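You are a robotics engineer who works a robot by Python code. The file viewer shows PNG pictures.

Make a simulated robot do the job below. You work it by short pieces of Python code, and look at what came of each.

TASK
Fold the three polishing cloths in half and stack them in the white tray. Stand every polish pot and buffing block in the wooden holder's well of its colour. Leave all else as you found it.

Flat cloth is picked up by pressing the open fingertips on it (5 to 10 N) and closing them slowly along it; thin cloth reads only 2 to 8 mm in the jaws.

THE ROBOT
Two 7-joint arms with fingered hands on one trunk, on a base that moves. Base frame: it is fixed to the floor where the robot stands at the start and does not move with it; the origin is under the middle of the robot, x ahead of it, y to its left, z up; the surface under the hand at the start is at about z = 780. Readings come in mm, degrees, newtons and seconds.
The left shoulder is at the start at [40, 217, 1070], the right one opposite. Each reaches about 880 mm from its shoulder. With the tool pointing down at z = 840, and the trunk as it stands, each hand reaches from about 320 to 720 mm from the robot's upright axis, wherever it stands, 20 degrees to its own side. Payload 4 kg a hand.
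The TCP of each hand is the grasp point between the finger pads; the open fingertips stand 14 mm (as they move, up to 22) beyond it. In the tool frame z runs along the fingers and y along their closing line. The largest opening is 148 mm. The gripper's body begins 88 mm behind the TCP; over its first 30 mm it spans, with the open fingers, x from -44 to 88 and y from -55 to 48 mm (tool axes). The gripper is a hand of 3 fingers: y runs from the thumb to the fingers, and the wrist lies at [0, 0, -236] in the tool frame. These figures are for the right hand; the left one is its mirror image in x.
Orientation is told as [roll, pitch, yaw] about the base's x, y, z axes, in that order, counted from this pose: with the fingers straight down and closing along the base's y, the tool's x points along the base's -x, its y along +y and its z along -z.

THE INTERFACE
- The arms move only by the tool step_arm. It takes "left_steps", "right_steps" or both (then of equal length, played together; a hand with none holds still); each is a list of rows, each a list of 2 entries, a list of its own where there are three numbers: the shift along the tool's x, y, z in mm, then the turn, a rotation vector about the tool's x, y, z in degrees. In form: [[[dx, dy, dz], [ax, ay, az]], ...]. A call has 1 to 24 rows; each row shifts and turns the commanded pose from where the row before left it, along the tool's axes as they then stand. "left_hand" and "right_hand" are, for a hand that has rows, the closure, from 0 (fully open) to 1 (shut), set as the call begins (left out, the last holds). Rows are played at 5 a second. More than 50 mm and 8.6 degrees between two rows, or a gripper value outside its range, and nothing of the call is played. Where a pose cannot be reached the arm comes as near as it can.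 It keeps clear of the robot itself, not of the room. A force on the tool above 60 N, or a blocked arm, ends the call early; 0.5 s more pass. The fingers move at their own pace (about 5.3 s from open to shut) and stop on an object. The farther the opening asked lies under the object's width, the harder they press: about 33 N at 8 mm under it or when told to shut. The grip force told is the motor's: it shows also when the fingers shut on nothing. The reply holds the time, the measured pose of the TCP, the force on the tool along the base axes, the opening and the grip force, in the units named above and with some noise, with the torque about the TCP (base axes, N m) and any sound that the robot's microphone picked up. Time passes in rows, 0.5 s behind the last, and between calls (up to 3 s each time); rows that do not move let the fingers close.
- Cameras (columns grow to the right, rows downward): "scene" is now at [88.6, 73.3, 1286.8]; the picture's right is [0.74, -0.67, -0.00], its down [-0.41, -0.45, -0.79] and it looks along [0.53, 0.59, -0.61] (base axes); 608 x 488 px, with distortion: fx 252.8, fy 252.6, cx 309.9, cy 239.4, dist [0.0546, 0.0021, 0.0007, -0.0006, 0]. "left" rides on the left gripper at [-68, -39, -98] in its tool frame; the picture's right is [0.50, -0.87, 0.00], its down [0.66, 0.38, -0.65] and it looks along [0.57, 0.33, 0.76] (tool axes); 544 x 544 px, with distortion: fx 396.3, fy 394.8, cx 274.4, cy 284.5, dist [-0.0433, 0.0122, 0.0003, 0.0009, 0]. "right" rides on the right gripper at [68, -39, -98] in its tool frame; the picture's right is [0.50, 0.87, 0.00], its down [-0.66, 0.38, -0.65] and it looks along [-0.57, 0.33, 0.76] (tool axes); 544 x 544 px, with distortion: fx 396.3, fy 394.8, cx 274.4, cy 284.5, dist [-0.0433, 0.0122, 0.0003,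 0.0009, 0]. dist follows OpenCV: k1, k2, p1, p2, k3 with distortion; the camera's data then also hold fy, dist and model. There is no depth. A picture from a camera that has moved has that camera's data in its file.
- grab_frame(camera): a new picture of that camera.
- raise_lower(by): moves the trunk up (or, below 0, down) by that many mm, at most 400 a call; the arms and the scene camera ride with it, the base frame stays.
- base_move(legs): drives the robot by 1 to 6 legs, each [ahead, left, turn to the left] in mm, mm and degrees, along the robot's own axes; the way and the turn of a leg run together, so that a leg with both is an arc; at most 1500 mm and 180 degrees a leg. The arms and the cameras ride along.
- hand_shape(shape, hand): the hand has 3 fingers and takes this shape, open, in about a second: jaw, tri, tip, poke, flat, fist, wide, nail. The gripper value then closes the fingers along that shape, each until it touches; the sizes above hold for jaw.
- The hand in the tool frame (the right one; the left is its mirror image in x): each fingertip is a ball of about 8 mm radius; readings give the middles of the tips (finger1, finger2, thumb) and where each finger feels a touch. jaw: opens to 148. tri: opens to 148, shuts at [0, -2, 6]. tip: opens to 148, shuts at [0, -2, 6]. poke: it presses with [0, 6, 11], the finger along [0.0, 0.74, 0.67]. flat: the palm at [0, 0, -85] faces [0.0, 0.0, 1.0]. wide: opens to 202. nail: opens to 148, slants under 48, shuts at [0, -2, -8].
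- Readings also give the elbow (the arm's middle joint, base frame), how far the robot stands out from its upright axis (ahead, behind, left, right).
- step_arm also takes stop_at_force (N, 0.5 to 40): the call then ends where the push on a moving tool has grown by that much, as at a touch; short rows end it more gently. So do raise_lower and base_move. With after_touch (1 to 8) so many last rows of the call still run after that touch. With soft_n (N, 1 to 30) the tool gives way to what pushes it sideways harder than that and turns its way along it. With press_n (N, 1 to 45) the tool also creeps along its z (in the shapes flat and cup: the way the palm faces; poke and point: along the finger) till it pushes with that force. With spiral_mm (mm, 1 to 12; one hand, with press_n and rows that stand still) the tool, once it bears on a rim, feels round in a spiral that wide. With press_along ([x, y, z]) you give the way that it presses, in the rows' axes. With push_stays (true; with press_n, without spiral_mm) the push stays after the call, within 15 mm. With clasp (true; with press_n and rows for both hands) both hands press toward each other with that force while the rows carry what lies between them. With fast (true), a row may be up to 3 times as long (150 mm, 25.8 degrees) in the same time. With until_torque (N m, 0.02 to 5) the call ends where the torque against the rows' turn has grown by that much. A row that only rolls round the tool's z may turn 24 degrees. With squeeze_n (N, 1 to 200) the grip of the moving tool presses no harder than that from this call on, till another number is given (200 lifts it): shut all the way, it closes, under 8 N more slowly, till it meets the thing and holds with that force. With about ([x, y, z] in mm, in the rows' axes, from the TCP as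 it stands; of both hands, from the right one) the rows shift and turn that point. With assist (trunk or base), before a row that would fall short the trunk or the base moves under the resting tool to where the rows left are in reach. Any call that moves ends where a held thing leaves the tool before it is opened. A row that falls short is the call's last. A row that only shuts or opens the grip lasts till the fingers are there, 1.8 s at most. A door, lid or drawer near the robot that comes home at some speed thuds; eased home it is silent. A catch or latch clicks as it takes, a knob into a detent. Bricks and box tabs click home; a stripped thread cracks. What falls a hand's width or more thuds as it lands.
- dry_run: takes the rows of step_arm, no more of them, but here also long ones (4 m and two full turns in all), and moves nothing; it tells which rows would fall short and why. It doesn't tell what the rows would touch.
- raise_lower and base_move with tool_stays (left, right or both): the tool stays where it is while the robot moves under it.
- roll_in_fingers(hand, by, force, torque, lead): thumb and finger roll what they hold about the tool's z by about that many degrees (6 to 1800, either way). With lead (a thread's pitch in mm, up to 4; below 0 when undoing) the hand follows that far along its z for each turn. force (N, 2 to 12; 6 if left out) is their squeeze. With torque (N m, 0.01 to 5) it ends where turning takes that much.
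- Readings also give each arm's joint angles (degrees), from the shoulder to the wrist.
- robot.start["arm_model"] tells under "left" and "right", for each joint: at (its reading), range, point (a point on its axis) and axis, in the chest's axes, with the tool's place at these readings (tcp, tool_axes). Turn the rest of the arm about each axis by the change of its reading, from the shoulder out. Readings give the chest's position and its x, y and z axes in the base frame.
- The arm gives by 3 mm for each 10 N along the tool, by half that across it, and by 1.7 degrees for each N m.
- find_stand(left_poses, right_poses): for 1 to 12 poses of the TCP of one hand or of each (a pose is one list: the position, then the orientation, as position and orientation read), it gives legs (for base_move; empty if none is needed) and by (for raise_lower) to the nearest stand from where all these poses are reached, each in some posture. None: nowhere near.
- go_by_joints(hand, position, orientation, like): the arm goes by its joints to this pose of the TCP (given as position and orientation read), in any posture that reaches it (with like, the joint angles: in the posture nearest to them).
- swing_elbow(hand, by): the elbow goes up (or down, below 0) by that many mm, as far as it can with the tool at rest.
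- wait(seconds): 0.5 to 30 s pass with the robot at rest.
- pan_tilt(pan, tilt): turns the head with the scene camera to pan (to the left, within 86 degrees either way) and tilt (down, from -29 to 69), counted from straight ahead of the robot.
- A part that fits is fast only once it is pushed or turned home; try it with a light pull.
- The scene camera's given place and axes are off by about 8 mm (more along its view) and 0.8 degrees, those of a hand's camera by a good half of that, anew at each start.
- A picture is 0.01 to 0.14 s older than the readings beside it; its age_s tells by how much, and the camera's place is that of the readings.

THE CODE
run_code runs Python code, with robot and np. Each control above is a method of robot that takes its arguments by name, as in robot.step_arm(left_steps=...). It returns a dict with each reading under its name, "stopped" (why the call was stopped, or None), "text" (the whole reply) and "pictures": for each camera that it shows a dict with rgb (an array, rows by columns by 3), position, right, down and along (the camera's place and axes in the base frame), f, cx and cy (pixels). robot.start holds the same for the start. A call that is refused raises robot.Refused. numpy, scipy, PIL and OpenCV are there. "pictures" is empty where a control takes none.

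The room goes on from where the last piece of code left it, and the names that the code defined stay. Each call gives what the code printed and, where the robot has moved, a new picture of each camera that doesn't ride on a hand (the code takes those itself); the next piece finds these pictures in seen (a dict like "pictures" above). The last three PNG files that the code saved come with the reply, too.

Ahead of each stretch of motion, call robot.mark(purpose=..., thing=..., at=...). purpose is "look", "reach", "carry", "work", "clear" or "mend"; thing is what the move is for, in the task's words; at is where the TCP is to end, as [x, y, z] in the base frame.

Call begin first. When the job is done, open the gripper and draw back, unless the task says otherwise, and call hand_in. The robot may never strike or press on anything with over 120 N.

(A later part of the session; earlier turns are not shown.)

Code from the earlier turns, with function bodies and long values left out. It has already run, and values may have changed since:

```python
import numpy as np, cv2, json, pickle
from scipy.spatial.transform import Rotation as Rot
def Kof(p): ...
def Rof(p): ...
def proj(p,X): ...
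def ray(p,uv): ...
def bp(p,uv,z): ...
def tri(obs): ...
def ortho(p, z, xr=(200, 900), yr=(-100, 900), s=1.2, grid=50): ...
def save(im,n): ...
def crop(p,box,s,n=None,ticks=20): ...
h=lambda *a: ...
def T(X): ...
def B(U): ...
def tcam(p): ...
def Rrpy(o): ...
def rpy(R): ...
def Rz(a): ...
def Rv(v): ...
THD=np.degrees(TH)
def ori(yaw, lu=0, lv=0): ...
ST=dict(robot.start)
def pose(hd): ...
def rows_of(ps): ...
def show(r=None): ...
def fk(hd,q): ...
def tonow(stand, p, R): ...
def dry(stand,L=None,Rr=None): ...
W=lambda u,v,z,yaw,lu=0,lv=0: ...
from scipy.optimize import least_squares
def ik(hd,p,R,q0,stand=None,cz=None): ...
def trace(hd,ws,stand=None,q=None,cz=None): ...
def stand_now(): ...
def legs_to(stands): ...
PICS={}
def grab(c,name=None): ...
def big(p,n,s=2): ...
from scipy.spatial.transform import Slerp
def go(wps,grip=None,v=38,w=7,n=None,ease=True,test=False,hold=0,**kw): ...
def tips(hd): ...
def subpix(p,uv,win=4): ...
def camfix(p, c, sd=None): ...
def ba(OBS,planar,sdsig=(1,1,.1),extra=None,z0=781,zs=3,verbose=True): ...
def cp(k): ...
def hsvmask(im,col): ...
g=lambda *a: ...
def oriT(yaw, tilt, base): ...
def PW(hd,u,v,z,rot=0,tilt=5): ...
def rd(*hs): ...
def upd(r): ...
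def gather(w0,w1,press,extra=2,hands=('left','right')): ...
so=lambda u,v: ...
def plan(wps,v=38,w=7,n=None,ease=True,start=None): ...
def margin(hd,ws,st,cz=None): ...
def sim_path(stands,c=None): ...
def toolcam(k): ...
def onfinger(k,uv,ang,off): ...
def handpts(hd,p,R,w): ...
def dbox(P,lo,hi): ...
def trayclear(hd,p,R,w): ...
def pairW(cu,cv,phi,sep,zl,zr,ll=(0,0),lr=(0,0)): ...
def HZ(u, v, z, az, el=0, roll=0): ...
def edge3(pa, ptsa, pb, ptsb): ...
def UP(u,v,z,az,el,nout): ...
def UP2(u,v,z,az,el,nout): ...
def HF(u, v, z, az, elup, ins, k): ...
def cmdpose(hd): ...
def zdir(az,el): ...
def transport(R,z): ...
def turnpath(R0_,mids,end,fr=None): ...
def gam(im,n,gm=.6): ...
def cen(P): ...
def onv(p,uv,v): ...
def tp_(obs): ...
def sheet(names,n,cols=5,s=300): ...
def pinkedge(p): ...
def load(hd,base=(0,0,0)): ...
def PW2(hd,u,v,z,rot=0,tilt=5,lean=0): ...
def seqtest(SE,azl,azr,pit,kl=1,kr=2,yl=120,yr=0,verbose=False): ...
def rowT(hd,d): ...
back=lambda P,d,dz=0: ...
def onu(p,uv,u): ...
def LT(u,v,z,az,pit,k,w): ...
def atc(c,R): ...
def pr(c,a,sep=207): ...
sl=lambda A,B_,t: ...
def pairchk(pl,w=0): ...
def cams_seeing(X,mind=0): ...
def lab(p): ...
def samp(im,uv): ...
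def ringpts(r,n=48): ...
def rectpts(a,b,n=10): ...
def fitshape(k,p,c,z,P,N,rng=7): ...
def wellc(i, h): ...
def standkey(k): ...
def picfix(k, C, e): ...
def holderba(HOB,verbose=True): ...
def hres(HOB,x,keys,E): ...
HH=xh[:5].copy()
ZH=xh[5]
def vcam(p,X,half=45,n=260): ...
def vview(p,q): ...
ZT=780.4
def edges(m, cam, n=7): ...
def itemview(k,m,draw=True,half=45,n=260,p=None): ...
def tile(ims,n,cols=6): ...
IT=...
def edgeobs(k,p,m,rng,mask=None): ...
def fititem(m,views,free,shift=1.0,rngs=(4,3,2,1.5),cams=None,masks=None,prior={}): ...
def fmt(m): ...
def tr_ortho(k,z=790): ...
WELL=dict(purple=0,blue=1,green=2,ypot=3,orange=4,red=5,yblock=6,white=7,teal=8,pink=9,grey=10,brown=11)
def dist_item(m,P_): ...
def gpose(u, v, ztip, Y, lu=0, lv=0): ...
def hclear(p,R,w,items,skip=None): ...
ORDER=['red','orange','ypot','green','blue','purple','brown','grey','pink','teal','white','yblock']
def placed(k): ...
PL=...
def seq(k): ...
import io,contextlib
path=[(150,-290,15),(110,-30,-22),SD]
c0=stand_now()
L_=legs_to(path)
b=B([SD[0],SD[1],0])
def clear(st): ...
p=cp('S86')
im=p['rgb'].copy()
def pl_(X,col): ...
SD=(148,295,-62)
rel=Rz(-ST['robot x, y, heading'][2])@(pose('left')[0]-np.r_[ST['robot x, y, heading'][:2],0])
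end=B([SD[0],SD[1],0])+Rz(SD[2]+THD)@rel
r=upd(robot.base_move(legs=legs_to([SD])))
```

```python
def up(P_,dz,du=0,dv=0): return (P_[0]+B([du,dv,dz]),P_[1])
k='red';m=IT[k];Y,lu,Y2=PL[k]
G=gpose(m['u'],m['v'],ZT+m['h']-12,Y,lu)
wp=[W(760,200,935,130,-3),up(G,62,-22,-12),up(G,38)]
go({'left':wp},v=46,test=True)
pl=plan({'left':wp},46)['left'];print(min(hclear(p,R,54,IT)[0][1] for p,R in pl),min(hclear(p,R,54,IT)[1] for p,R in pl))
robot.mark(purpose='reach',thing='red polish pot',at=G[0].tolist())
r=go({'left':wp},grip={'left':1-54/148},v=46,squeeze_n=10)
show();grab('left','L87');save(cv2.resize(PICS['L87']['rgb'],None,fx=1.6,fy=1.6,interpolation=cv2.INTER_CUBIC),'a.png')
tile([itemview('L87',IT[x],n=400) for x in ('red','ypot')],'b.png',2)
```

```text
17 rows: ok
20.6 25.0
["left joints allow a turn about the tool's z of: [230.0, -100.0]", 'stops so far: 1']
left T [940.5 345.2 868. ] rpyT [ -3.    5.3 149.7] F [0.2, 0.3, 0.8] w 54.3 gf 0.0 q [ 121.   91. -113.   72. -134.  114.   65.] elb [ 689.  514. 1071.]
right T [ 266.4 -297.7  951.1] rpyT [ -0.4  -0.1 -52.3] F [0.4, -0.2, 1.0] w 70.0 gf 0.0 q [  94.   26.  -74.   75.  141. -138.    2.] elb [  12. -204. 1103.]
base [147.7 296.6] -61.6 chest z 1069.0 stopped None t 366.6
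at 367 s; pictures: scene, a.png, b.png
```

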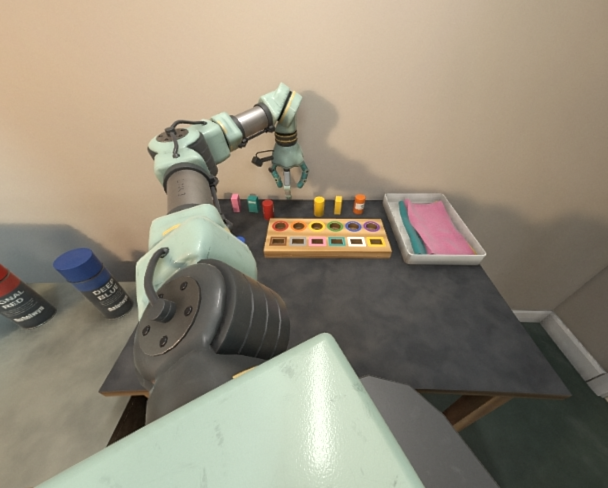

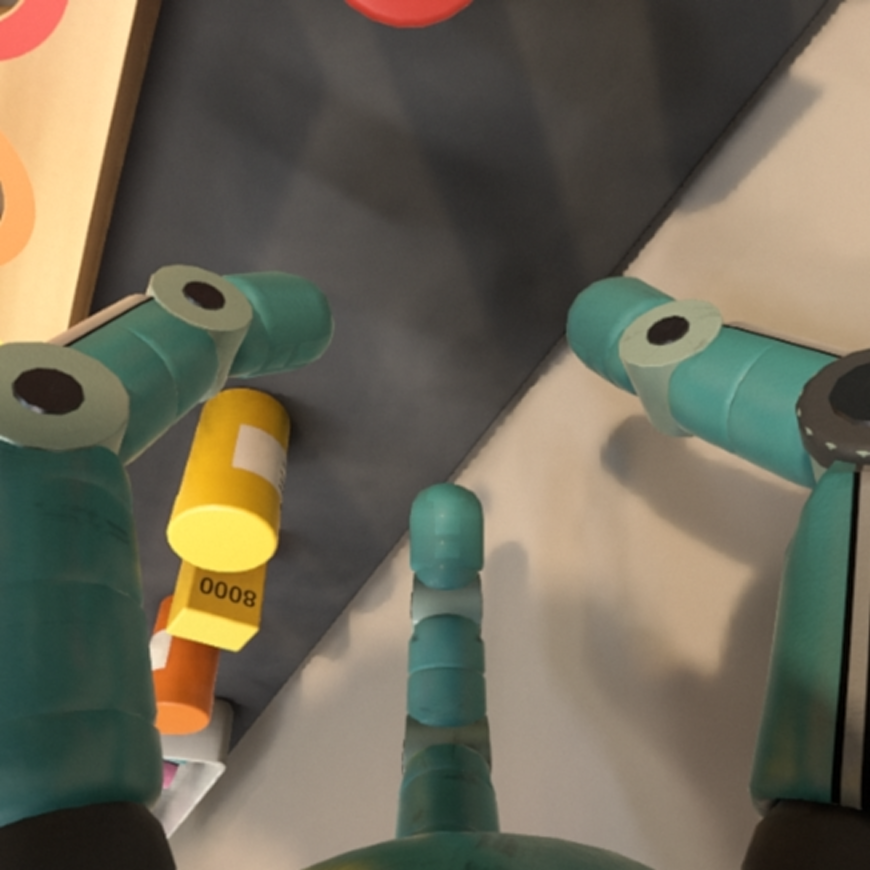

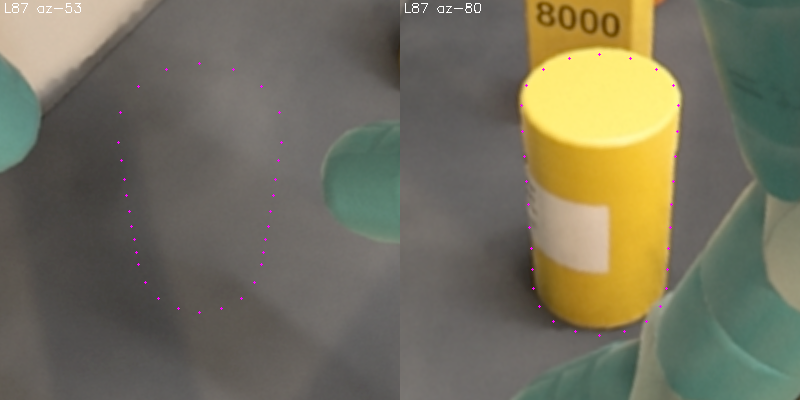

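```python
grab('scene','S87')
p=cp('L87');q=cp('S87')
print(T(bp(q,np.array([[268.,201.5]]),836.4)),T(bp(q,np.array([[268.5,216.]]),780.4)))
e=T(bp(p,np.array([[345,0],[375,18],[410,26],[445,18],[472,0]])/1.6,836.4));print(e)
s=least_squares(lambda c:np.linalg.norm(e[:,:2]-c,axis=1)-16.4,[905,400]);print(s.x,s.fun)
m=dict(IT['red']);m.update(u=s.x[0],v=s.x[1],r=16.2,h=56.2)
cs=cams_seeing([m['u'],m['v'],810]);print(cs)
ks=[c[0] for c in cs][:17]+['S87']
tile([itemview(k,m,n=200) for k in ks],'a.png',6)
```

```text
[902.5 410.9 836.4] [901.9 415.  780.4]
[[894.  396.6 836.4]
 [899.5 396.7 836.4]
 [905.2 398.6 836.4]
 [909.9 402.5 836.4]
 [912.6 407.  836.4]]
[897.2 412.8] [ 0.1 -0.1 -0.  -0.   0.1]
[('R2', 461, [142, 462]), ('R15', 469, [121, 432]), ('R18', 533, [214, 421]), ('R31', 542, [210, 408]), ('R80', 561, [223, 517]), ('R79', 563, [223, 512]), ('R51', 575, [358, 519]), ('R81', 577, [224, 520]), ('R77', 579, [217, 520]), ('R74', 585, [222, 511]), ('R82', 594, [225, 523]), ('R83', 603, [227, 524]), ('R75', 607, [224, 522]), ('R76', 608, [219, 525]), ('R84', 615, [227, 526]), ('R19', 623, [157, 458]), ('R20', 623, [145, 484]), ('R85', 627, [220, 482]), ('R78', 658, [223, 503]), ('R17', 677, [333, 490]), ('R59', 721, [497, 20]), ('R30', 749, [457, 501]), ('R32', 756, [256, 356]), ('R0', 760, [480, 472]), ('S86', 809, [287, 211]), ('S87', 819, [268, 209]), ('S2', 860, [349, 185]), ('S4d', 860, [349, 185]), ('S5', 860, [349, 185]), ('S7', 860, [349, 185]), ('S8', 860, [349, 185]), ('S9', 860, [349, 185]), ('S10', 860, [349, 185]), ('S11', 860, [349, 185]), ('S15', 860, [349, 185]), ('S1', 861, [349, 185]), ('S4', 861, [349, 185]), ('S12', 861, [349, 185]), ('S56', 939, [261, 186]), ('S57', 939, [261, 186]), ('S51', 940, [261, 186]), ('S52', 940, [261, 186]), ('S53', 940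, [261, 186]), ('S55', 940, [261, 186]), ('S58', 940, [261, 186]), ('S0', 1006, [341, 198]), ('S65', 1023, [242, 174]), ('S66', 1023, [242, 174]), ('S67', 1023, [242, 174]), ('S69', 1023, [242, 174]), ('S74', 1023, [242, 174]), ('S77', 1023, [242, 174]), ('S78', 1023, [242, 174]), ('S64', 1024, [242, 175]), ('S85', 1024, [242, 175]), ('S18', 1027, [238, 174]), ('S31', 1027, [238, 175]), ('S17', 1028, [238, 175]), ('S19', 1028, [237, 175]), ('S20', 1028, [237, 175]), ('S22', 1028, [238, 175]), ('S25', 1028, [238, 175]), ('S26', 1028, [238, 175]), ('S29', 1028, [238, 175]), ('S30', 1028, [238, 175]), ('S32', 1028, [238, 175]), ('S35', 1028, [238, 174]), ('S38', 1028, [238, 174]), ('S45', 1028, [238, 174]), ('S47', 1028, [238, 175]), ('S48', 1028, [237, 174]), ('S50', 1028, [238, 174]), ('S23', 1029, [238, 175]), ('S33', 1029, [238, 175]), ('S36', 1029, [238, 175]), ('S37', 1029, [238, 175]), ('S39', 1029, [238, 175]), ('S40', 1029, [238, 175]), ('S43', 1029, [238, 175]), ('S46', 1029, [238, 175]), ('S41', 1030, [238, 175]), ('S42', 1030, [238, 175]), ('S63', 1126, [253, 160]), ('S59', 1127, [254, 160])]
at 367 s; pictures: a.png
```

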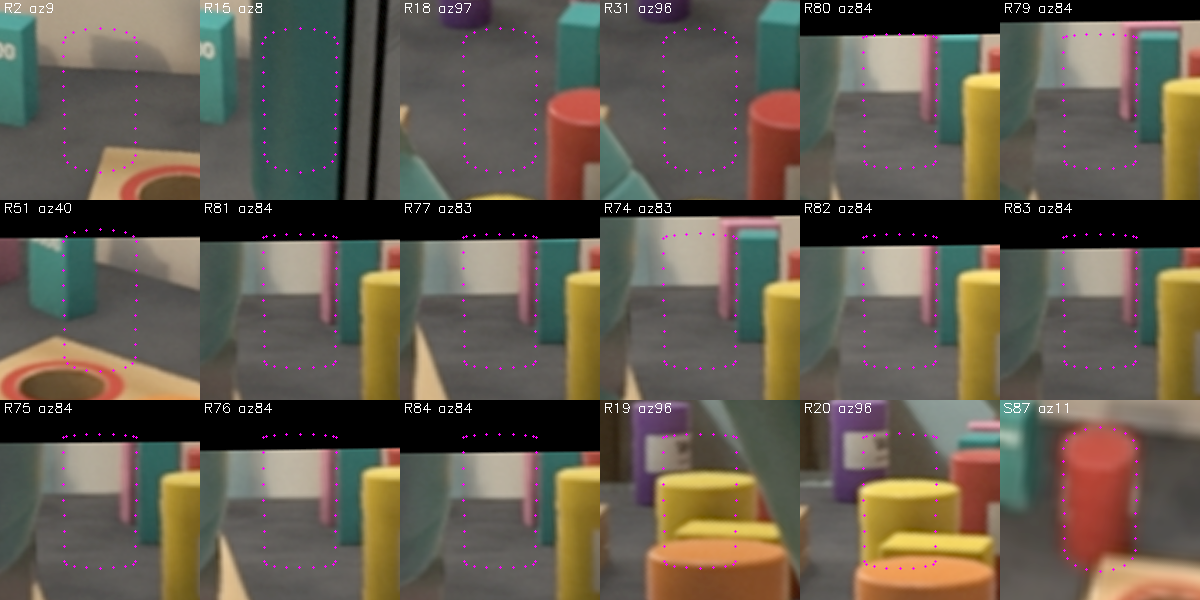

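```python
RED_OLD=dict(IT['red']);IT['red']=m
tile([itemview('R85',RED_OLD,n=200),itemview('S85',RED_OLD,n=200),itemview('S86',RED_OLD,n=200),itemview('S86',m,n=200),itemview('S87',RED_OLD,n=200),itemview('S87',m,n=200)]+[itemview('S87',IT[k],n=200) for k in ('orange','yblock','ypot','teal','pink','blue')]+[itemview('S86',IT[k],n=200) for k in ('brown','purple','white','grey','green','orange')],'a.png',6)
save(crop(PICS['S87'],(215,160,415,270),6),'b.png')
p=cp('L87');print([fitshape('L87',p,wellc(i,HH),ZH,*ringpts(24)) for i in (4,5)],wellc(4,HH),wellc(5,HH))
p=cp('S87');print([(np.round(x[0]-wellc(i,HH),1),round(x[2],2)) for i in range(12) for x in [fitshape('S87',p,wellc(i,HH),ZH,*(ringpts(24) if i<6 else rectpts(18.7,23.4)))] if x])
```

```text
[(array([823. , 314.7]), np.float64(0.24194620697965538), np.float64(0.2708333333333333)), None] [821.3 314.9] [821.  368.9]
[(array([ 0.1, -0.6]), np.float64(0.69)), (array([ 0. , -0.1]), np.float64(0.67)), (array([ 0.8, -0.2]), np.float64(0.67)), (array([-8.6, -6.2]), np.float64(0.21)), (array([ 6.5, -5.5]), np.float64(0.23)), (array([1.6, 0.5]), np.float64(0.73)), (array([-7.8,  6.8]), np.float64(0.55)), (array([-0.6, -0.3]), np.float64(0.9)), (array([0.1, 0.2]), np.float64(0.95)), (array([-0.8, -7.2]), np.float64(0.45)), (array([8.6, 7.4]), np.float64(0.5)), (array([-0.5,  0.3]), np.float64(0.9))]
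at 367 s; pictures: a.png, b.png
```

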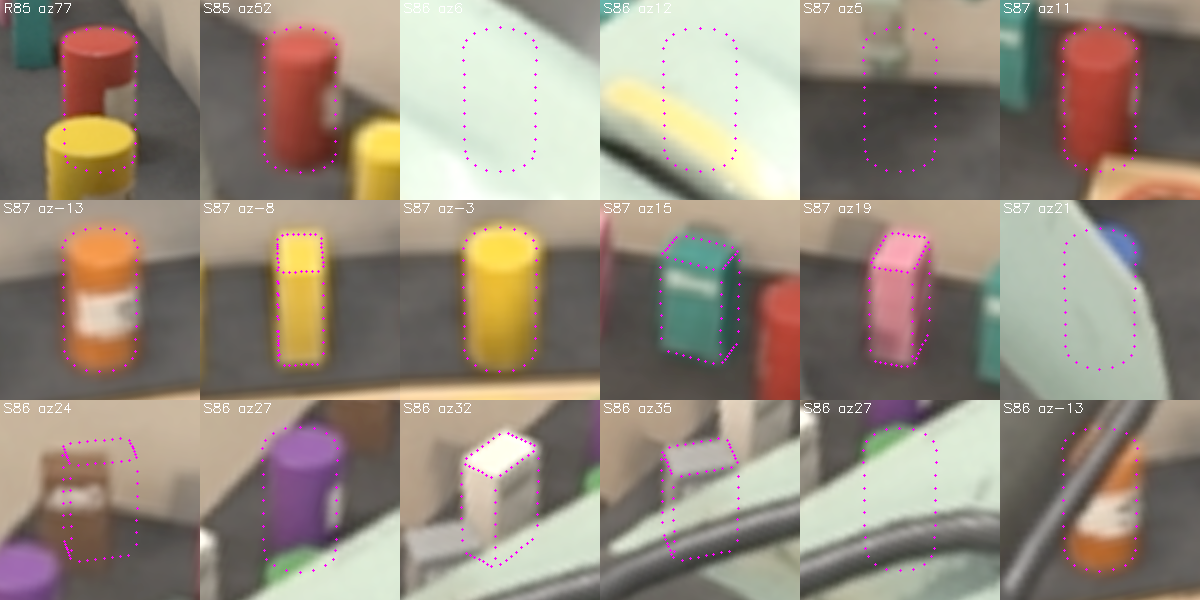

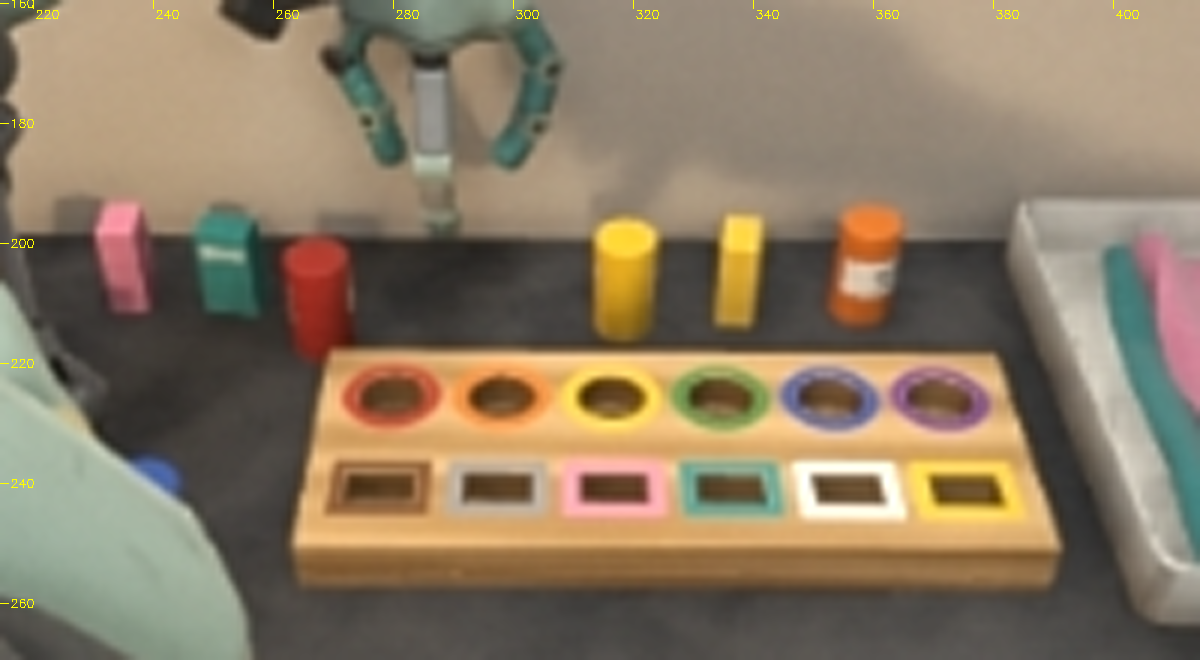

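```python
k='red';m=IT[k]
print([(Y,hclear(*gpose(m['u'],m['v'],ZT+m['h']-12,Y,0),54,IT,k)) for Y in (90,100,110,120,130)])
Y=105
G=gpose(m['u'],m['v'],ZT+m['h']-12,Y,0)
robot.mark(purpose='reach',thing='red polish pot',at=G[0].tolist())
r=go({'left':[up(G,34)]},v=40,w=8)
show();grab('left','L88');save(PICS['L88']['rgb'],'a.png')
m2=fititem(m,['L88'],['u','v'],shift=.01);print(m2)
tile([itemview('L88',x,n=500,half=40) for x in (m,m2)],'b.png',2)
```

```text
[(90, (('teal', 28.2), 37.0)), (100, (('teal', 21.1), 37.9)), (110, (('teal', 14.1), 40.5)), (120, (('teal', 8.2), 43.8)), (130, (('teal', 3.4), 43.8))]
["left joints allow a turn about the tool's z of: [180.0, -170.0]", 'stops so far: 1']
left T [896.5 412.4 865.1] rpyT [  0.3   0.1 105.1] F [0.1, -0.2, 0.5] w 54.3 gf 0.1 q [ 113.  100. -100.   78. -142.  127.    9.] elb [ 663.  562. 1051.]
right T [ 266.5 -297.8  951. ] rpyT [ -0.4  -0.1 -52.3] F [0.3, -0.3, 0.8] w 70.0 gf 0.1 q [  94.   26.  -74.   75.  141. -138.    2.] elb [  13. -205. 1103.]
base [147.7 296.6] -61.6 chest z 1069.0 stopped None t 368.6
{'kind': 'pot', 'u': np.float64(897.8881861668033), 'v': np.float64(411.96614415990774), 'r': 16.2, 'h': 56.2, 'inl': (26, 32), 'sh': [[0.0, 0.0]]}
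at 369 s; pictures: scene, a.png, b.png
```

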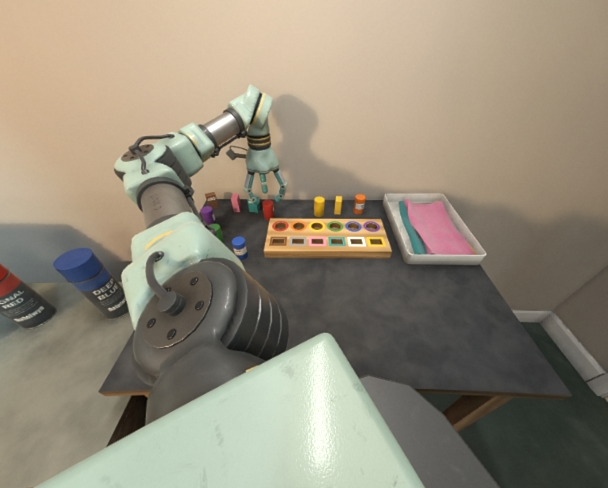

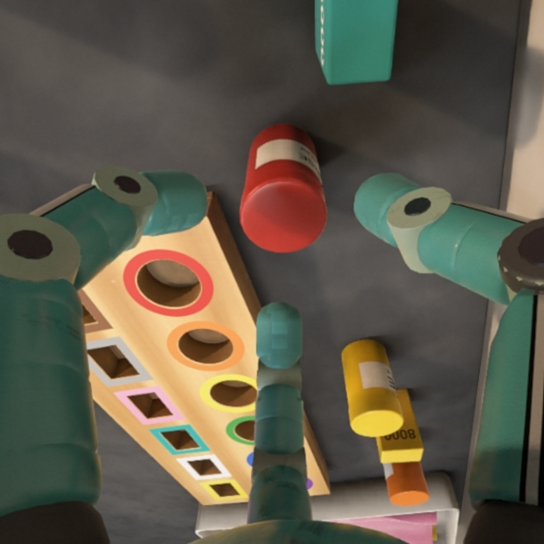

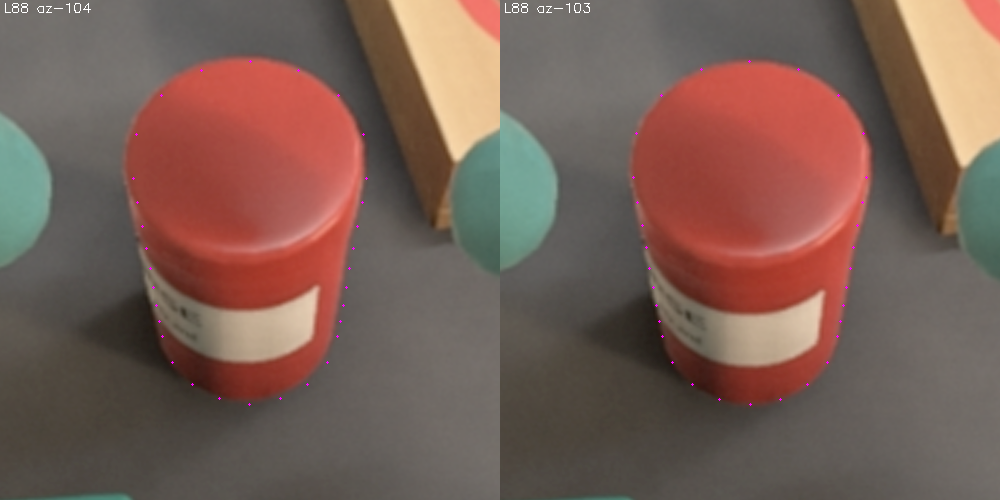

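```python
IT['red']=m2
p=cp('L88')
for i in (5,4,3):
    for rr in (24,17.5):
        x=fitshape('L88',p,wellc(i,HH),ZH,*ringpts(rr),rng=3)
        if x: print(i,rr,np.round(x[0]-wellc(i,HH),2),round(x[1],2),round(x[2],2))
for i in (10,9,8):
    for ab in ((18.7,23.4),(11.5,16.5)):
        x=fitshape('L88',p,wellc(i,HH),ZH,*rectpts(*ab),rng=3)
        if x: print(i,ab,np.round(x[0]-wellc(i,HH),2),round(x[1],2),round(x[2],2))
save(ortho(tcam(p),ZH,(725,865),(230,410),6,grid=10),'a.png')
```

```text
5 24 [ 2.7 -0.2] 0.17 1.0
5 17.5 [3.2 0.3] -0.61 0.98
4 24 [ 2.7 -0.1] 0.24 1.0
4 17.5 [3.  0.6] -0.66 1.0
3 24 [ 2.6 -0.1] 0.4 0.71
3 17.5 [2.9 0.5] -0.58 0.94
10 (18.7, 23.4) [ 2.4 -0.2] -0.06 0.68
10 (11.5, 16.5) [3.2 0.4] -0.56 0.95
9 (18.7, 23.4) [ 2.7 -0.1] -0.11 0.98
9 (11.5, 16.5) [3.  0.5] -0.58 1.0
8 (18.7, 23.4) [ 2.6 -0.1] -0.15 1.0
8 (11.5, 16.5) [3.  0.5] -0.81 0.9
at 369 s; pictures: a.png
```

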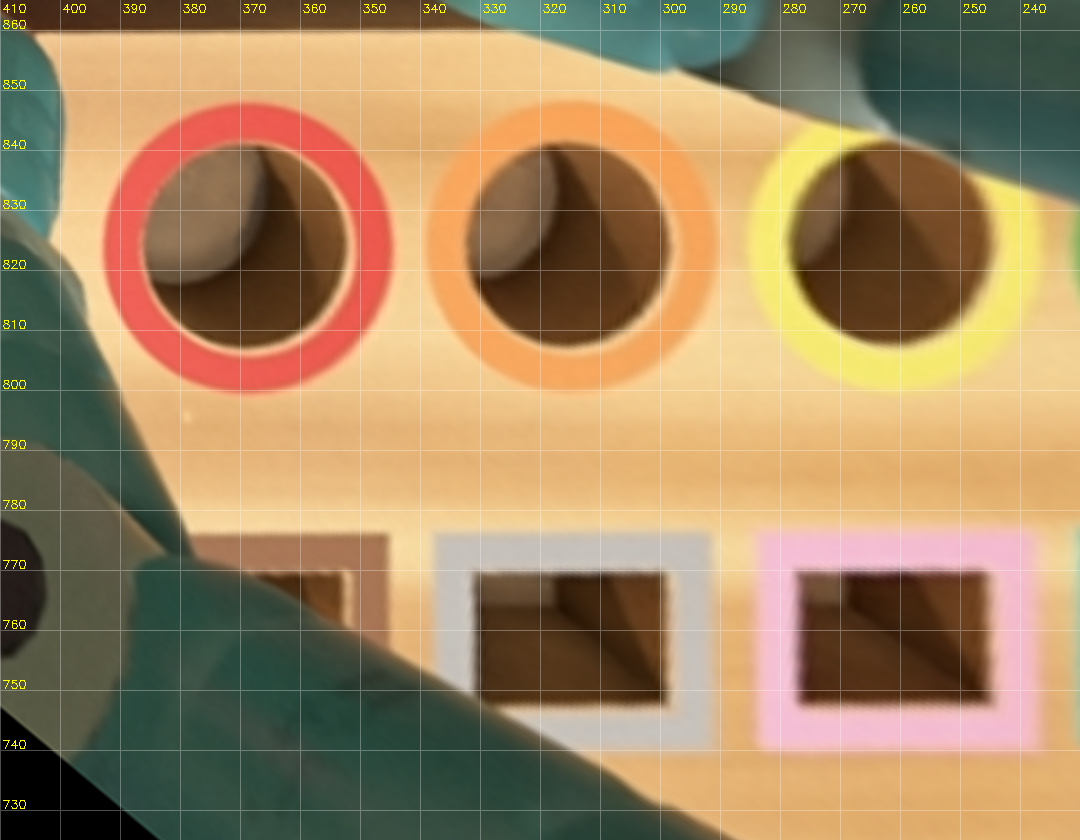

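```python
_edges0=edges if '_edges0' not in globals() else _edges0
def edges(m,cam,n=9):
    E=_edges0(m,cam,n);z0=m.get('z0',ZT);s=np.array([m.get('su',0),m.get('sv',0),0.])
    return [e+(1-(e[:,2:3]-z0)/m['h'])*s for e in E]
NP=[88]
def snap(c='left'):
    NP[0]+=1;k=c[0].upper()+str(NP[0]);grab(c,k);return k
def brief():
    p,R=pose('left');print('L',T(p).round(1).tolist(),rpy(Rz(-THD)@R).round(1).tolist(),'F',ST['left_contact_force'],'M',ST['left_torque'],'w',ST['left_grip_width'],'gf',ST['left_grip_force'],'q',np.round(ST['left_joint angles']).astype(int).tolist(),'stop',ST['stopped'],'t',ST['clock'])
NAME=dict(red='red polish pot',orange='orange polish pot',ypot='yellow polish pot',green='green polish pot',blue='blue polish pot',purple='purple polish pot',brown='brown buffing block',grey='grey buffing block',pink='pink buffing block',teal='teal buffing block',white='white buffing block',yblock='yellow buffing block')
ZR=[[0,0,0],[0,0,0]]
def mv(wps,**kw):
    with contextlib.redirect_stdout(io.StringIO()) as s: r=go({'left':wps},**kw)
    for l in r['text'].split('\n'):
        if any(x in l for x in ('short','sound','heard','leant','stopped','left the tool')): print('!!',l)
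    if r['stopped']: print('STOPPED',r['stopped'])
    return r
def grip(k,Y,lu,dep=12,w=44,sq=12):
    m=IT[k];G=gpose(m['u'],m['v'],ZT+m['h']-dep,Y,lu)
    robot.mark(purpose='reach',thing=NAME[k],at=G[0].tolist())
    r=mv([G],v=13,grip={'left':1-w/148})
    if r['stopped']: return None
    r=upd(robot.step_arm(left_steps=[ZR],left_hand=1-16/148,squeeze_n=sq));brief();print(ST.get('left_touch'),np.round(ST['left_fingertips'],1).tolist())
    kk=snap();return kk
kk=grip('red',105,0)
m2=fititem(IT['red'],[kk],['u','v','su','sv'] ,shift=.01) if IT['red'].update(su=0,sv=0) is None else None
print(m2);tile([itemview(kk,x,n=500,half=40) for x in (IT['red'],m2)],'b.png',2);save(PICS[kk]['rgb'],'a.png')
```

```text
L [897.9, 412.2, 830.4] [-0.2, -0.3, 105.2] F [-0.1, 0.0, 0.5] M [-0.02, -0.01, 0.01] w 31.6 gf 12.3 q [118, 101, -110, 78, -138, 119, 14] stop None t 371.0
[[-13.8, 8.2, 3.8], [13.9, 8.3, 4.7], [-0.4, -15.6, 3.6]] [[-18.8, 10.9, 5.0], [18.4, 10.1, 5.5], [0.1, -21.8, 4.3]]
{'kind': 'pot', 'u': np.float64(897.7666686706958), 'v': np.float64(410.6226777603424), 'r': 16.2, 'h': 56.2, 'inl': (22, 34), 'sh': [[-0.0, 0.0]], 'su': np.float64(-0.20970805751628213), 'sv': np.float64(1.8320837318404817)}
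at 371 s; pictures: scene, b.png, a.png
```

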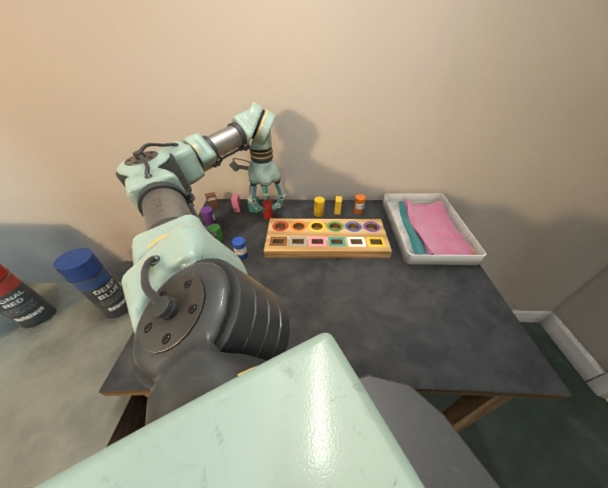

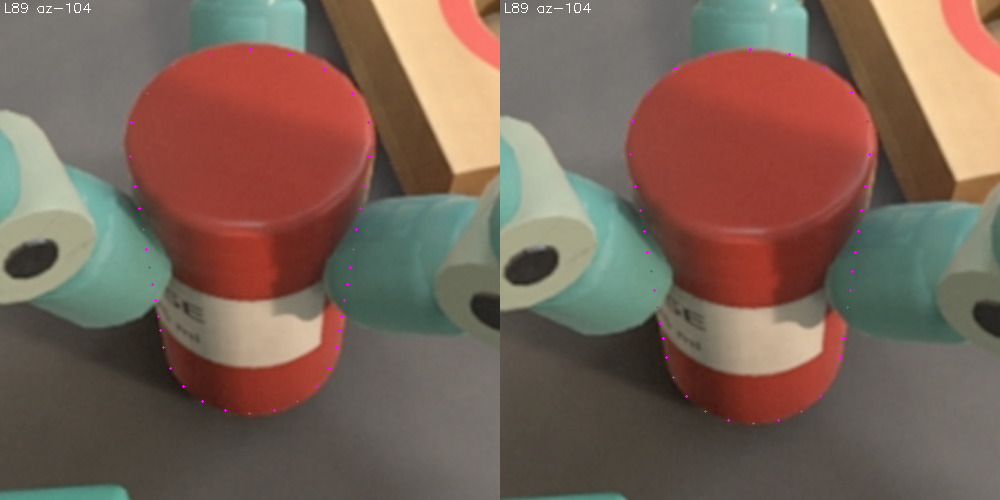

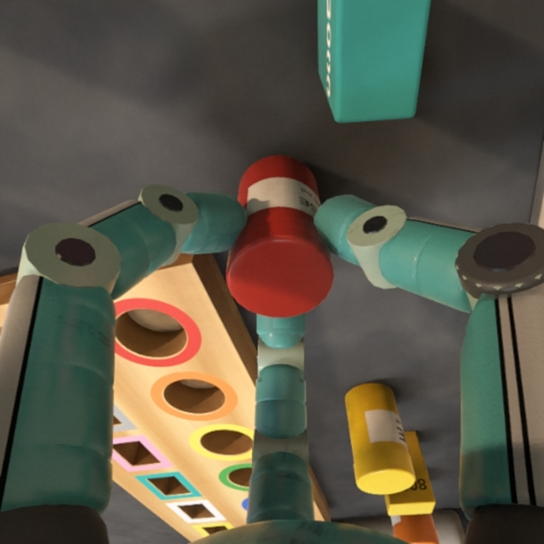

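```python
DW=np.array([3.0,0.3]);HOLD={}
def take(k,m):
    # item pose in the tool frame, from the pose at the grip
    p,R=pose('left');HOLD.update(k=k,m=dict(m),p=p,R=R)
def held_now(p=None,R=None):
    # base centre, axes (table frame) of the held item at tool pose p,R
    if p is None: p,R=pose('left')
    m=HOLD['m'];D=R@HOLD['R'].T
    b=p+D@(B([m['u']+m.get('su',0),m['v']+m.get('sv',0),ZT])-HOLD['p']);t=p+D@(B([m['u'],m['v'],ZT+m['h']])-HOLD['p'])
    x=T(D@B(Rz(m.get('yaw',0))[:,0]))
    return T(b),T(t),np.degrees(np.arctan2(x[1],x[0]))
def pose_for(c,z,dY):
    # tool pose that puts the held item's base at (c,z), turned by dY about the vertical
    m=HOLD['m'];D=Rz(dY);return B([c[0],c[1],z])-D@(B([m['u']+m.get('su',0),m['v']+m.get('sv',0),ZT])-HOLD['p']),D@HOLD['R']
def held_model():
    b,t,y=held_now();m=dict(HOLD['m']);m.update(u=t[0],v=t[1],z0=b[2],su=b[0]-t[0],sv=b[1]-t[1])
    if m['kind']=='block': m['yaw']=y
    return m
def pathclear(pl,items,k,w):
    a=[];b=[];c=[];d=[]
    for (p0,Ra),(p1,Rb) in zip(pl[:-1],pl[1:]):
      for f in (.5,1):
        p=p0*(1-f)+p1*f;R=Rb
        h,wl=hclear(p,R,w,items,k);a.append((h[1],h[0]));b.append(wl)
        if HOLD.get('k')==k and k:
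            bb,_,_=held_now(p,R);rr=16.4 if IT[k]['kind']=='pot' else 18;an=np.arange(12)*np.pi/6;P_=bb+np.c_[rr*np.cos(an),rr*np.sin(an),0*an]
            c.append(min([(round(float(dist_item(x,P_).min()),1),n) for n,x in items.items() if n!=k]))
            d.append(round(float(np.linalg.norm(np.maximum(np.maximum([726,68,0]-P_,P_-[861,402,ZH]),0),axis=1).min()),1))
    return min(a),min(b),(min(c) if c else None),(min(d) if d else None)
def occl(cam,X,spheres):
    c=T(cam['position']);d=X-c;L=np.linalg.norm(d,axis=1);d=d/L[:,None];P_,r=spheres
    t=np.clip((P_-c)@d.T,0,L[None]);dist=np.linalg.norm(c+t[...,None]*d[None]-P_[:,None],axis=2)
    return (dist<r[:,None]).any(0)
def spheres(extra):
    p,R=pose('left');P_,r=handpts('left',p,R,ST['left_grip_width']);P_=list(P_[:-4]);r=list(r[:-4]+3)
    for m in extra:
        z0=m.get('z0',ZT)
        for z in np.linspace(z0+5,z0+m['h']-5,7): P_.append([m['u'],m['v'],z]);r.append(19.5 if m['kind']=='pot' else 20.5)
    return np.array(P_),np.array(r)
def fitwells(kk,i0,extra,rad=90,d0=None):
    cam=cp(kk);im=lab(PICS[kk]);c0=wellc(i0,HH);Q=[];N=[];Z=[];d=(DW if d0 is None else d0).copy()
    for i in range(12):
        c=wellc(i,HH)
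        for (P_,n),z in (((ringpts(24.15,60),ZH),(ringpts(16.9,48),ZH-.6)) if i<6 else ((rectpts(18.6,23.3,12),ZH),(rectpts(10.95,15.95,8),ZH-.6))):
            Q.append(c+P_@Rz(HH[2])[:2,:2].T);N.append(n);Z.append(np.full(len(n),z))
    Q=np.vstack(Q);N=np.vstack(N);Z=np.concatenate(Z);X=np.c_[Q+d,Z];uv=proj(cam,B(X))
    ok=(np.linalg.norm(Q-c0,axis=1)<rad)&~occl(cam,X,spheres(extra))&(uv>8).all(1)&(uv<536).all(1);Q,N,Z=Q[ok],N[ok],Z[ok]
    for rg in (2.6,1.4):
        t=np.arange(-rg,rg+.01,.15);A=(Q+d)[:,None]+N[:,None]*t[None,:,None];f=lambda s:samp(im,proj(cam,B(np.concatenate([A+s*N[:,None],np.broadcast_to(Z[:,None,None],A.shape[:2]+(1,))],2).reshape(-1,3))))
        G=np.linalg.norm(f(.5)-f(-.5),axis=1).reshape(len(Q),-1);w=np.maximum(G-.7*G.max(1,keepdims=True),0);off=(w*t).sum(1)/(w.sum(1)+1e-9);g=(G.max(1)>6)&(abs(off)<rg-.3)
        s=least_squares(lambda x:(N@x-off)[g],[0,0],loss='cauchy',f_scale=.25);d=d+s.x
    return d,(int((abs(s.fun)<.35).sum()),len(Q)),np.c_[Q+d,Z]
def hoverview(kk,k,X,m,d):
    cam=cp(kk);q=vcam(cam,[*(wellc(WELL[k],HH)+d),ZH+14],62,800);im=vview(cam,q)
    for x,y in proj(q,B(X)): cv2.circle(im,(int(round(x)),int(round(y))),1,(0,255,255),-1)
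    for e in edges(m,cam['position']):
        for x,y in proj(q,B(e)): cv2.circle(im,(int(round(x)),int(round(y))),2,(255,255,255),-1)
    return im
DONE={}
def others(k): return {n:(DONE[n] if n in DONE else IT[n]) for n in IT if n!=k}
def athover(k):
    kk=snap();m=held_model();ex=[m]+list(others(k).values())
    d,inl,X=fitwells(kk,WELL[k],ex)
    m2=fititem(m,[kk],['u','v','su','sv']+(['yaw'] if m['kind']=='block' else []),shift=.01,rngs=(2.5,1.5,1.))
    c=wellc(WELL[k],HH)+d
    print(kk,'well shift',d.round(2),inl,'| base by grip - well',(np.array([m['u']+m['su'],m['v']+m['sv']])-c).round(2),'tilt',np.round([m['su'],m['sv']],2),'z0',round(m['z0'],1),'| by picture',(np.array([m2['u']+m2['su'],m2['v']+m2['sv']])-c).round(2),'tilt',np.round([m2['su'],m2['sv']],2),m2['inl'],'yaw',m.get('yaw'),m2.get('yaw'))
    save(hoverview(kk,k,X,m,d),'a.png');HOLD.update(d=d,hm=m,hm2=m2);return d
def carry(k,dY,zc,via=None,v=40):
    c=wellc(WELL[k],HH)+DW;b,_,_=held_now();b=b[:2];L=np.linalg.norm(c-b);e=(c-b)/L;zh=ZH+6
    wp=[pose_for(b+e*3,min(zc-8,ZT+34) if zc<835 else zc-14,dY*.03),pose_for(b+e*min(30,L*.35),zc,dY*.2)]
    if via is not None: wp+=[pose_for(x[:2],x[2],dY*f) for x,f in via]
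    wp+=[pose_for(c-e*min(22,L*.25),zc,dY*.92),pose_for(c-e*.5,max(zh+5,zc-16),dY),pose_for(c,zh,dY)]
    pl=plan({'left':wp},v,8)['left'];print(len(pl)-1,'rows; clear',pathclear(pl,others(k),k,ST['left_grip_width']))
    return wp
def touch_centre():
    tc=np.array(ST['left_touch'],float);s=least_squares(lambda c:np.linalg.norm(tc[:,:2]-c,axis=1)-16,[0,0]);p,R=pose('left')
    return T(p+R@np.r_[s.x,tc[:,2].mean()])
c=touch_centre();print(c)
m=dict(IT['red']);m.update(u=c[0],v=c[1],su=0,sv=0);take('red',m)
wp=carry('red',15,820)
robot.mark(purpose='carry',thing=NAME['red'],at=pose_for(wellc(5,HH)+DW,785,15)[0].tolist())
r=mv(wp,v=30,w=8);brief();print(ST.get('left_touch'))
athover('red')
```

```text
[897.6 412.  826.4]
5 rows; clear ((25.9, 'teal'), 44.2, (31.1, 'teal'), 6.0)
L [824.6, 369.6, 863.4] [-0.1, -0.3, 120.3] F [-0.1, 0.5, 0.0] M [-0.1, -0.01, 0.01] w 31.4 gf 12.6 q [116, 104, -102, 99, -142, 131, 39] stop None t 372.6
[[-14.4, 7.5, 4.0], [13.8, 8.2, 4.6], [0.1, -16.1, 4.5]]
L90 well shift [ 2.2 -0.2] (82, 98) | base by grip - well [1.1 0.7] tilt [-0.1 -0.1] z0 813.4 | by picture [0.9 1.2] tilt [-0.7  1.8] (24, 32) yaw None None
at 373 s; pictures: scene, a.png
```

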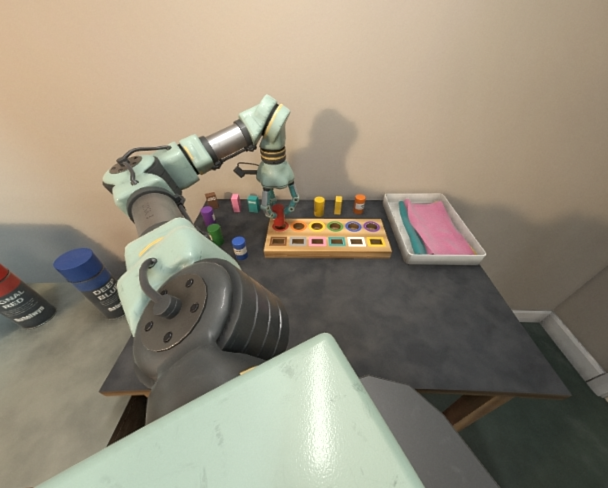

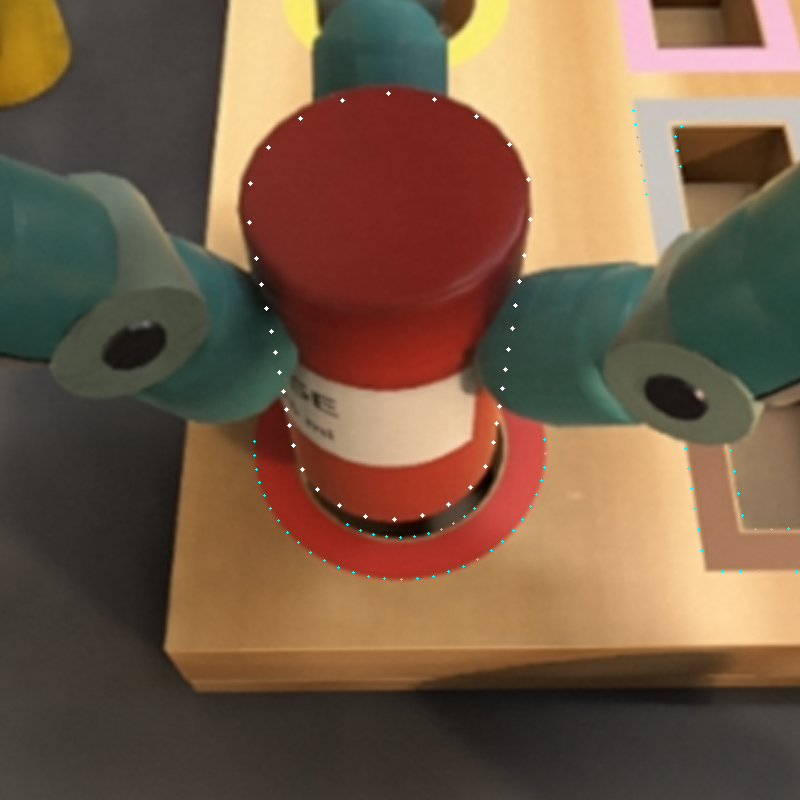

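```python
def lower(k,off,dyaw=0,zend=782.,F=4):
    b,_,_=held_now();p,R=pose('left');D=Rz(dyaw);o=B(b)
    P1=(o+D@(p-o)+B([-off[0],-off[1],-3.]),D@R);n=4;ps=[(p,R),P1]+[up(P1,-(b[2]-3-zend)*(i+1)/n) for i in range(n)]
    robot.mark(purpose='carry',thing=NAME[k],at=ps[-1][0].tolist())
    r=upd(robot.step_arm(left_steps=rows_of(ps),stop_at_force=F));brief();b,_,_=held_now();print('base',b.round(1),'- well',(b[:2]-wellc(WELL[k],HH)-HOLD['d']).round(2),ST.get('left_touch'));return b
b=lower('red',(1.0,.9));print(ST['text'][-300:])
kk=snap();save(hoverview(kk,'red',np.zeros((1,3)),held_model(),HOLD['d']),'a.png')
```

```text
L [823.6, 368.4, 835.9] [0.1, -0.2, 120.2] F [0.0, -1.3, 1.0] M [-0.04, -0.05, 0.01] w 31.1 gf 11.8 q [118, 106, -108, 100, -139, 124, 44] stop stopped in row 5 (left hand): the force on the tool changed by as much as was asked; the commanded pose now lies on the row's line, as far along as the tool got t 374.7
base [823.2 368.  785.9] - well [ 0.  -0.7] [[-13.6, 7.5, 3.9], [13.2, 8.8, 4.9], [0.3, -15.1, 4.1]]
3]
chest axes: [[0.6879, -0.7258, -0.0036], [0.7258, 0.6879, -0.0017], [0.0037, -0.0015, 1.0]]
head pan, tilt: [62.0, 41.9]
stops so far: 1
stopped in row 5 (left hand): the force on the tool changed by as much as was asked; the commanded pose now lies on the row's line, as far along as the tool got
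at 375 s; pictures: scene, a.png
```

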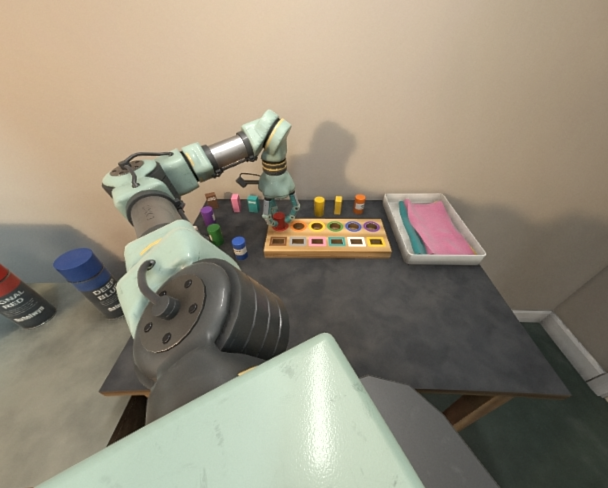

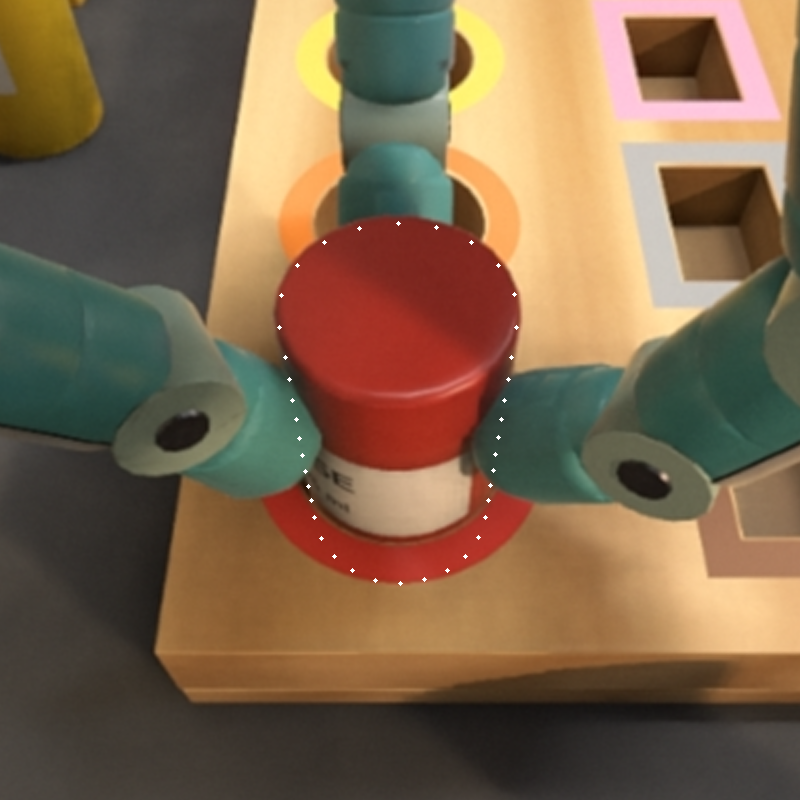

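```python
ZF=786.
def done(k):
    m=dict(IT[k]);c=wellc(WELL[k],HH)+HOLD['d'];m.update(u=c[0],v=c[1],z0=ZF,su=0,sv=0)
    if m['kind']=='block': m['yaw']=90+HH[2]
    DONE[k]=m;HOLD['k']=None
def leave_to(kprev,k,Y,lu,w=48,dep=12,hov=34,v=46,run=True,lv=0,ztr=876):
    m=IT[k];G=gpose(m['u'],m['v'],ZT+m['h']-dep,Y,lu,lv);P0=pose('left');H=up(G,hov)
    d=T(H[0]-P0[0])[:2];L=np.linalg.norm(d);e=d/L;sl=Slerp([0,1],Rot.from_matrix([P0[1],G[1]]));z0=P0[0][2]
    a=up(P0,26);b=up(P0,ztr-z0,*(e*min(25,.25*L)));c=up(H,ztr+2-H[0][2],*(-e*min(25,.25*L)))
    wp=[a,(b[0],sl(.12).as_matrix()),(c[0],sl(.93).as_matrix()),H]
    pl=plan({'left':wp},v,8)['left'];it={n:(DONE.get(n) or IT[n]) for n in IT};cl=pathclear(pl[1:],it,None,w)
    print(len(pl)-1,'rows; clear',cl,'| at grip',hclear(*G,w,others(k)))
    if not run: return
    assert cl[0][0]>2 and cl[1]>3
    robot.mark(purpose='clear',thing=NAME[kprev],at=a[0].tolist())
    r=upd(robot.step_arm(left_steps=[ZR],left_hand=1-w/148))
    robot.mark(purpose='reach',thing=NAME[k],at=G[0].tolist())
    r=mv(wp,v=v,w=8);brief()
    return look(k)
def look(k,rngs=(4,3,2,1.5)):
    m=IT[k];kk=snap();fr=['u','v']+(['yaw'] if m['kind']=='block' else []);m2=fititem(m,[kk],fr,shift=.01,rngs=rngs)
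    print(kk,{a:round(float(m2[a]),1) for a in fr},'was',{a:round(float(m[a]),1) for a in fr},m2['inl'])
    save(np.hstack([PICS[kk]['rgb'],itemview(kk,m2,n=544,half=40)]),'a.png');return m2
for k in IT:
    if IT[k]['kind']=='pot': IT[k].update(r=16.2,h=56.2)
    else: IT[k].update(a=15,b=10,h=50.2)
done('red');DW=np.array([2.2,0.])
m2=leave_to('red','orange',135,-5)
```

```text
8 rows; clear ((12.9, 'red'), 23.3, None, None) | at grip (('yblock', 24.9), 23.3)
L [932.0, 119.9, 864.7] [-3.3, 3.5, 134.8] F [-0.6, 0.9, 0.5] M [-0.18, -0.1, -0.01] w 48.2 gf 0.1 q [102, 61, -107, 54, -118, 103, 66] stop None t 378.1
L92 {'u': 934.5, 'v': 119.5} was {'u': 933.8, 'v': 121.2} (33, 40)
at 378 s; pictures: scene, a.png
```

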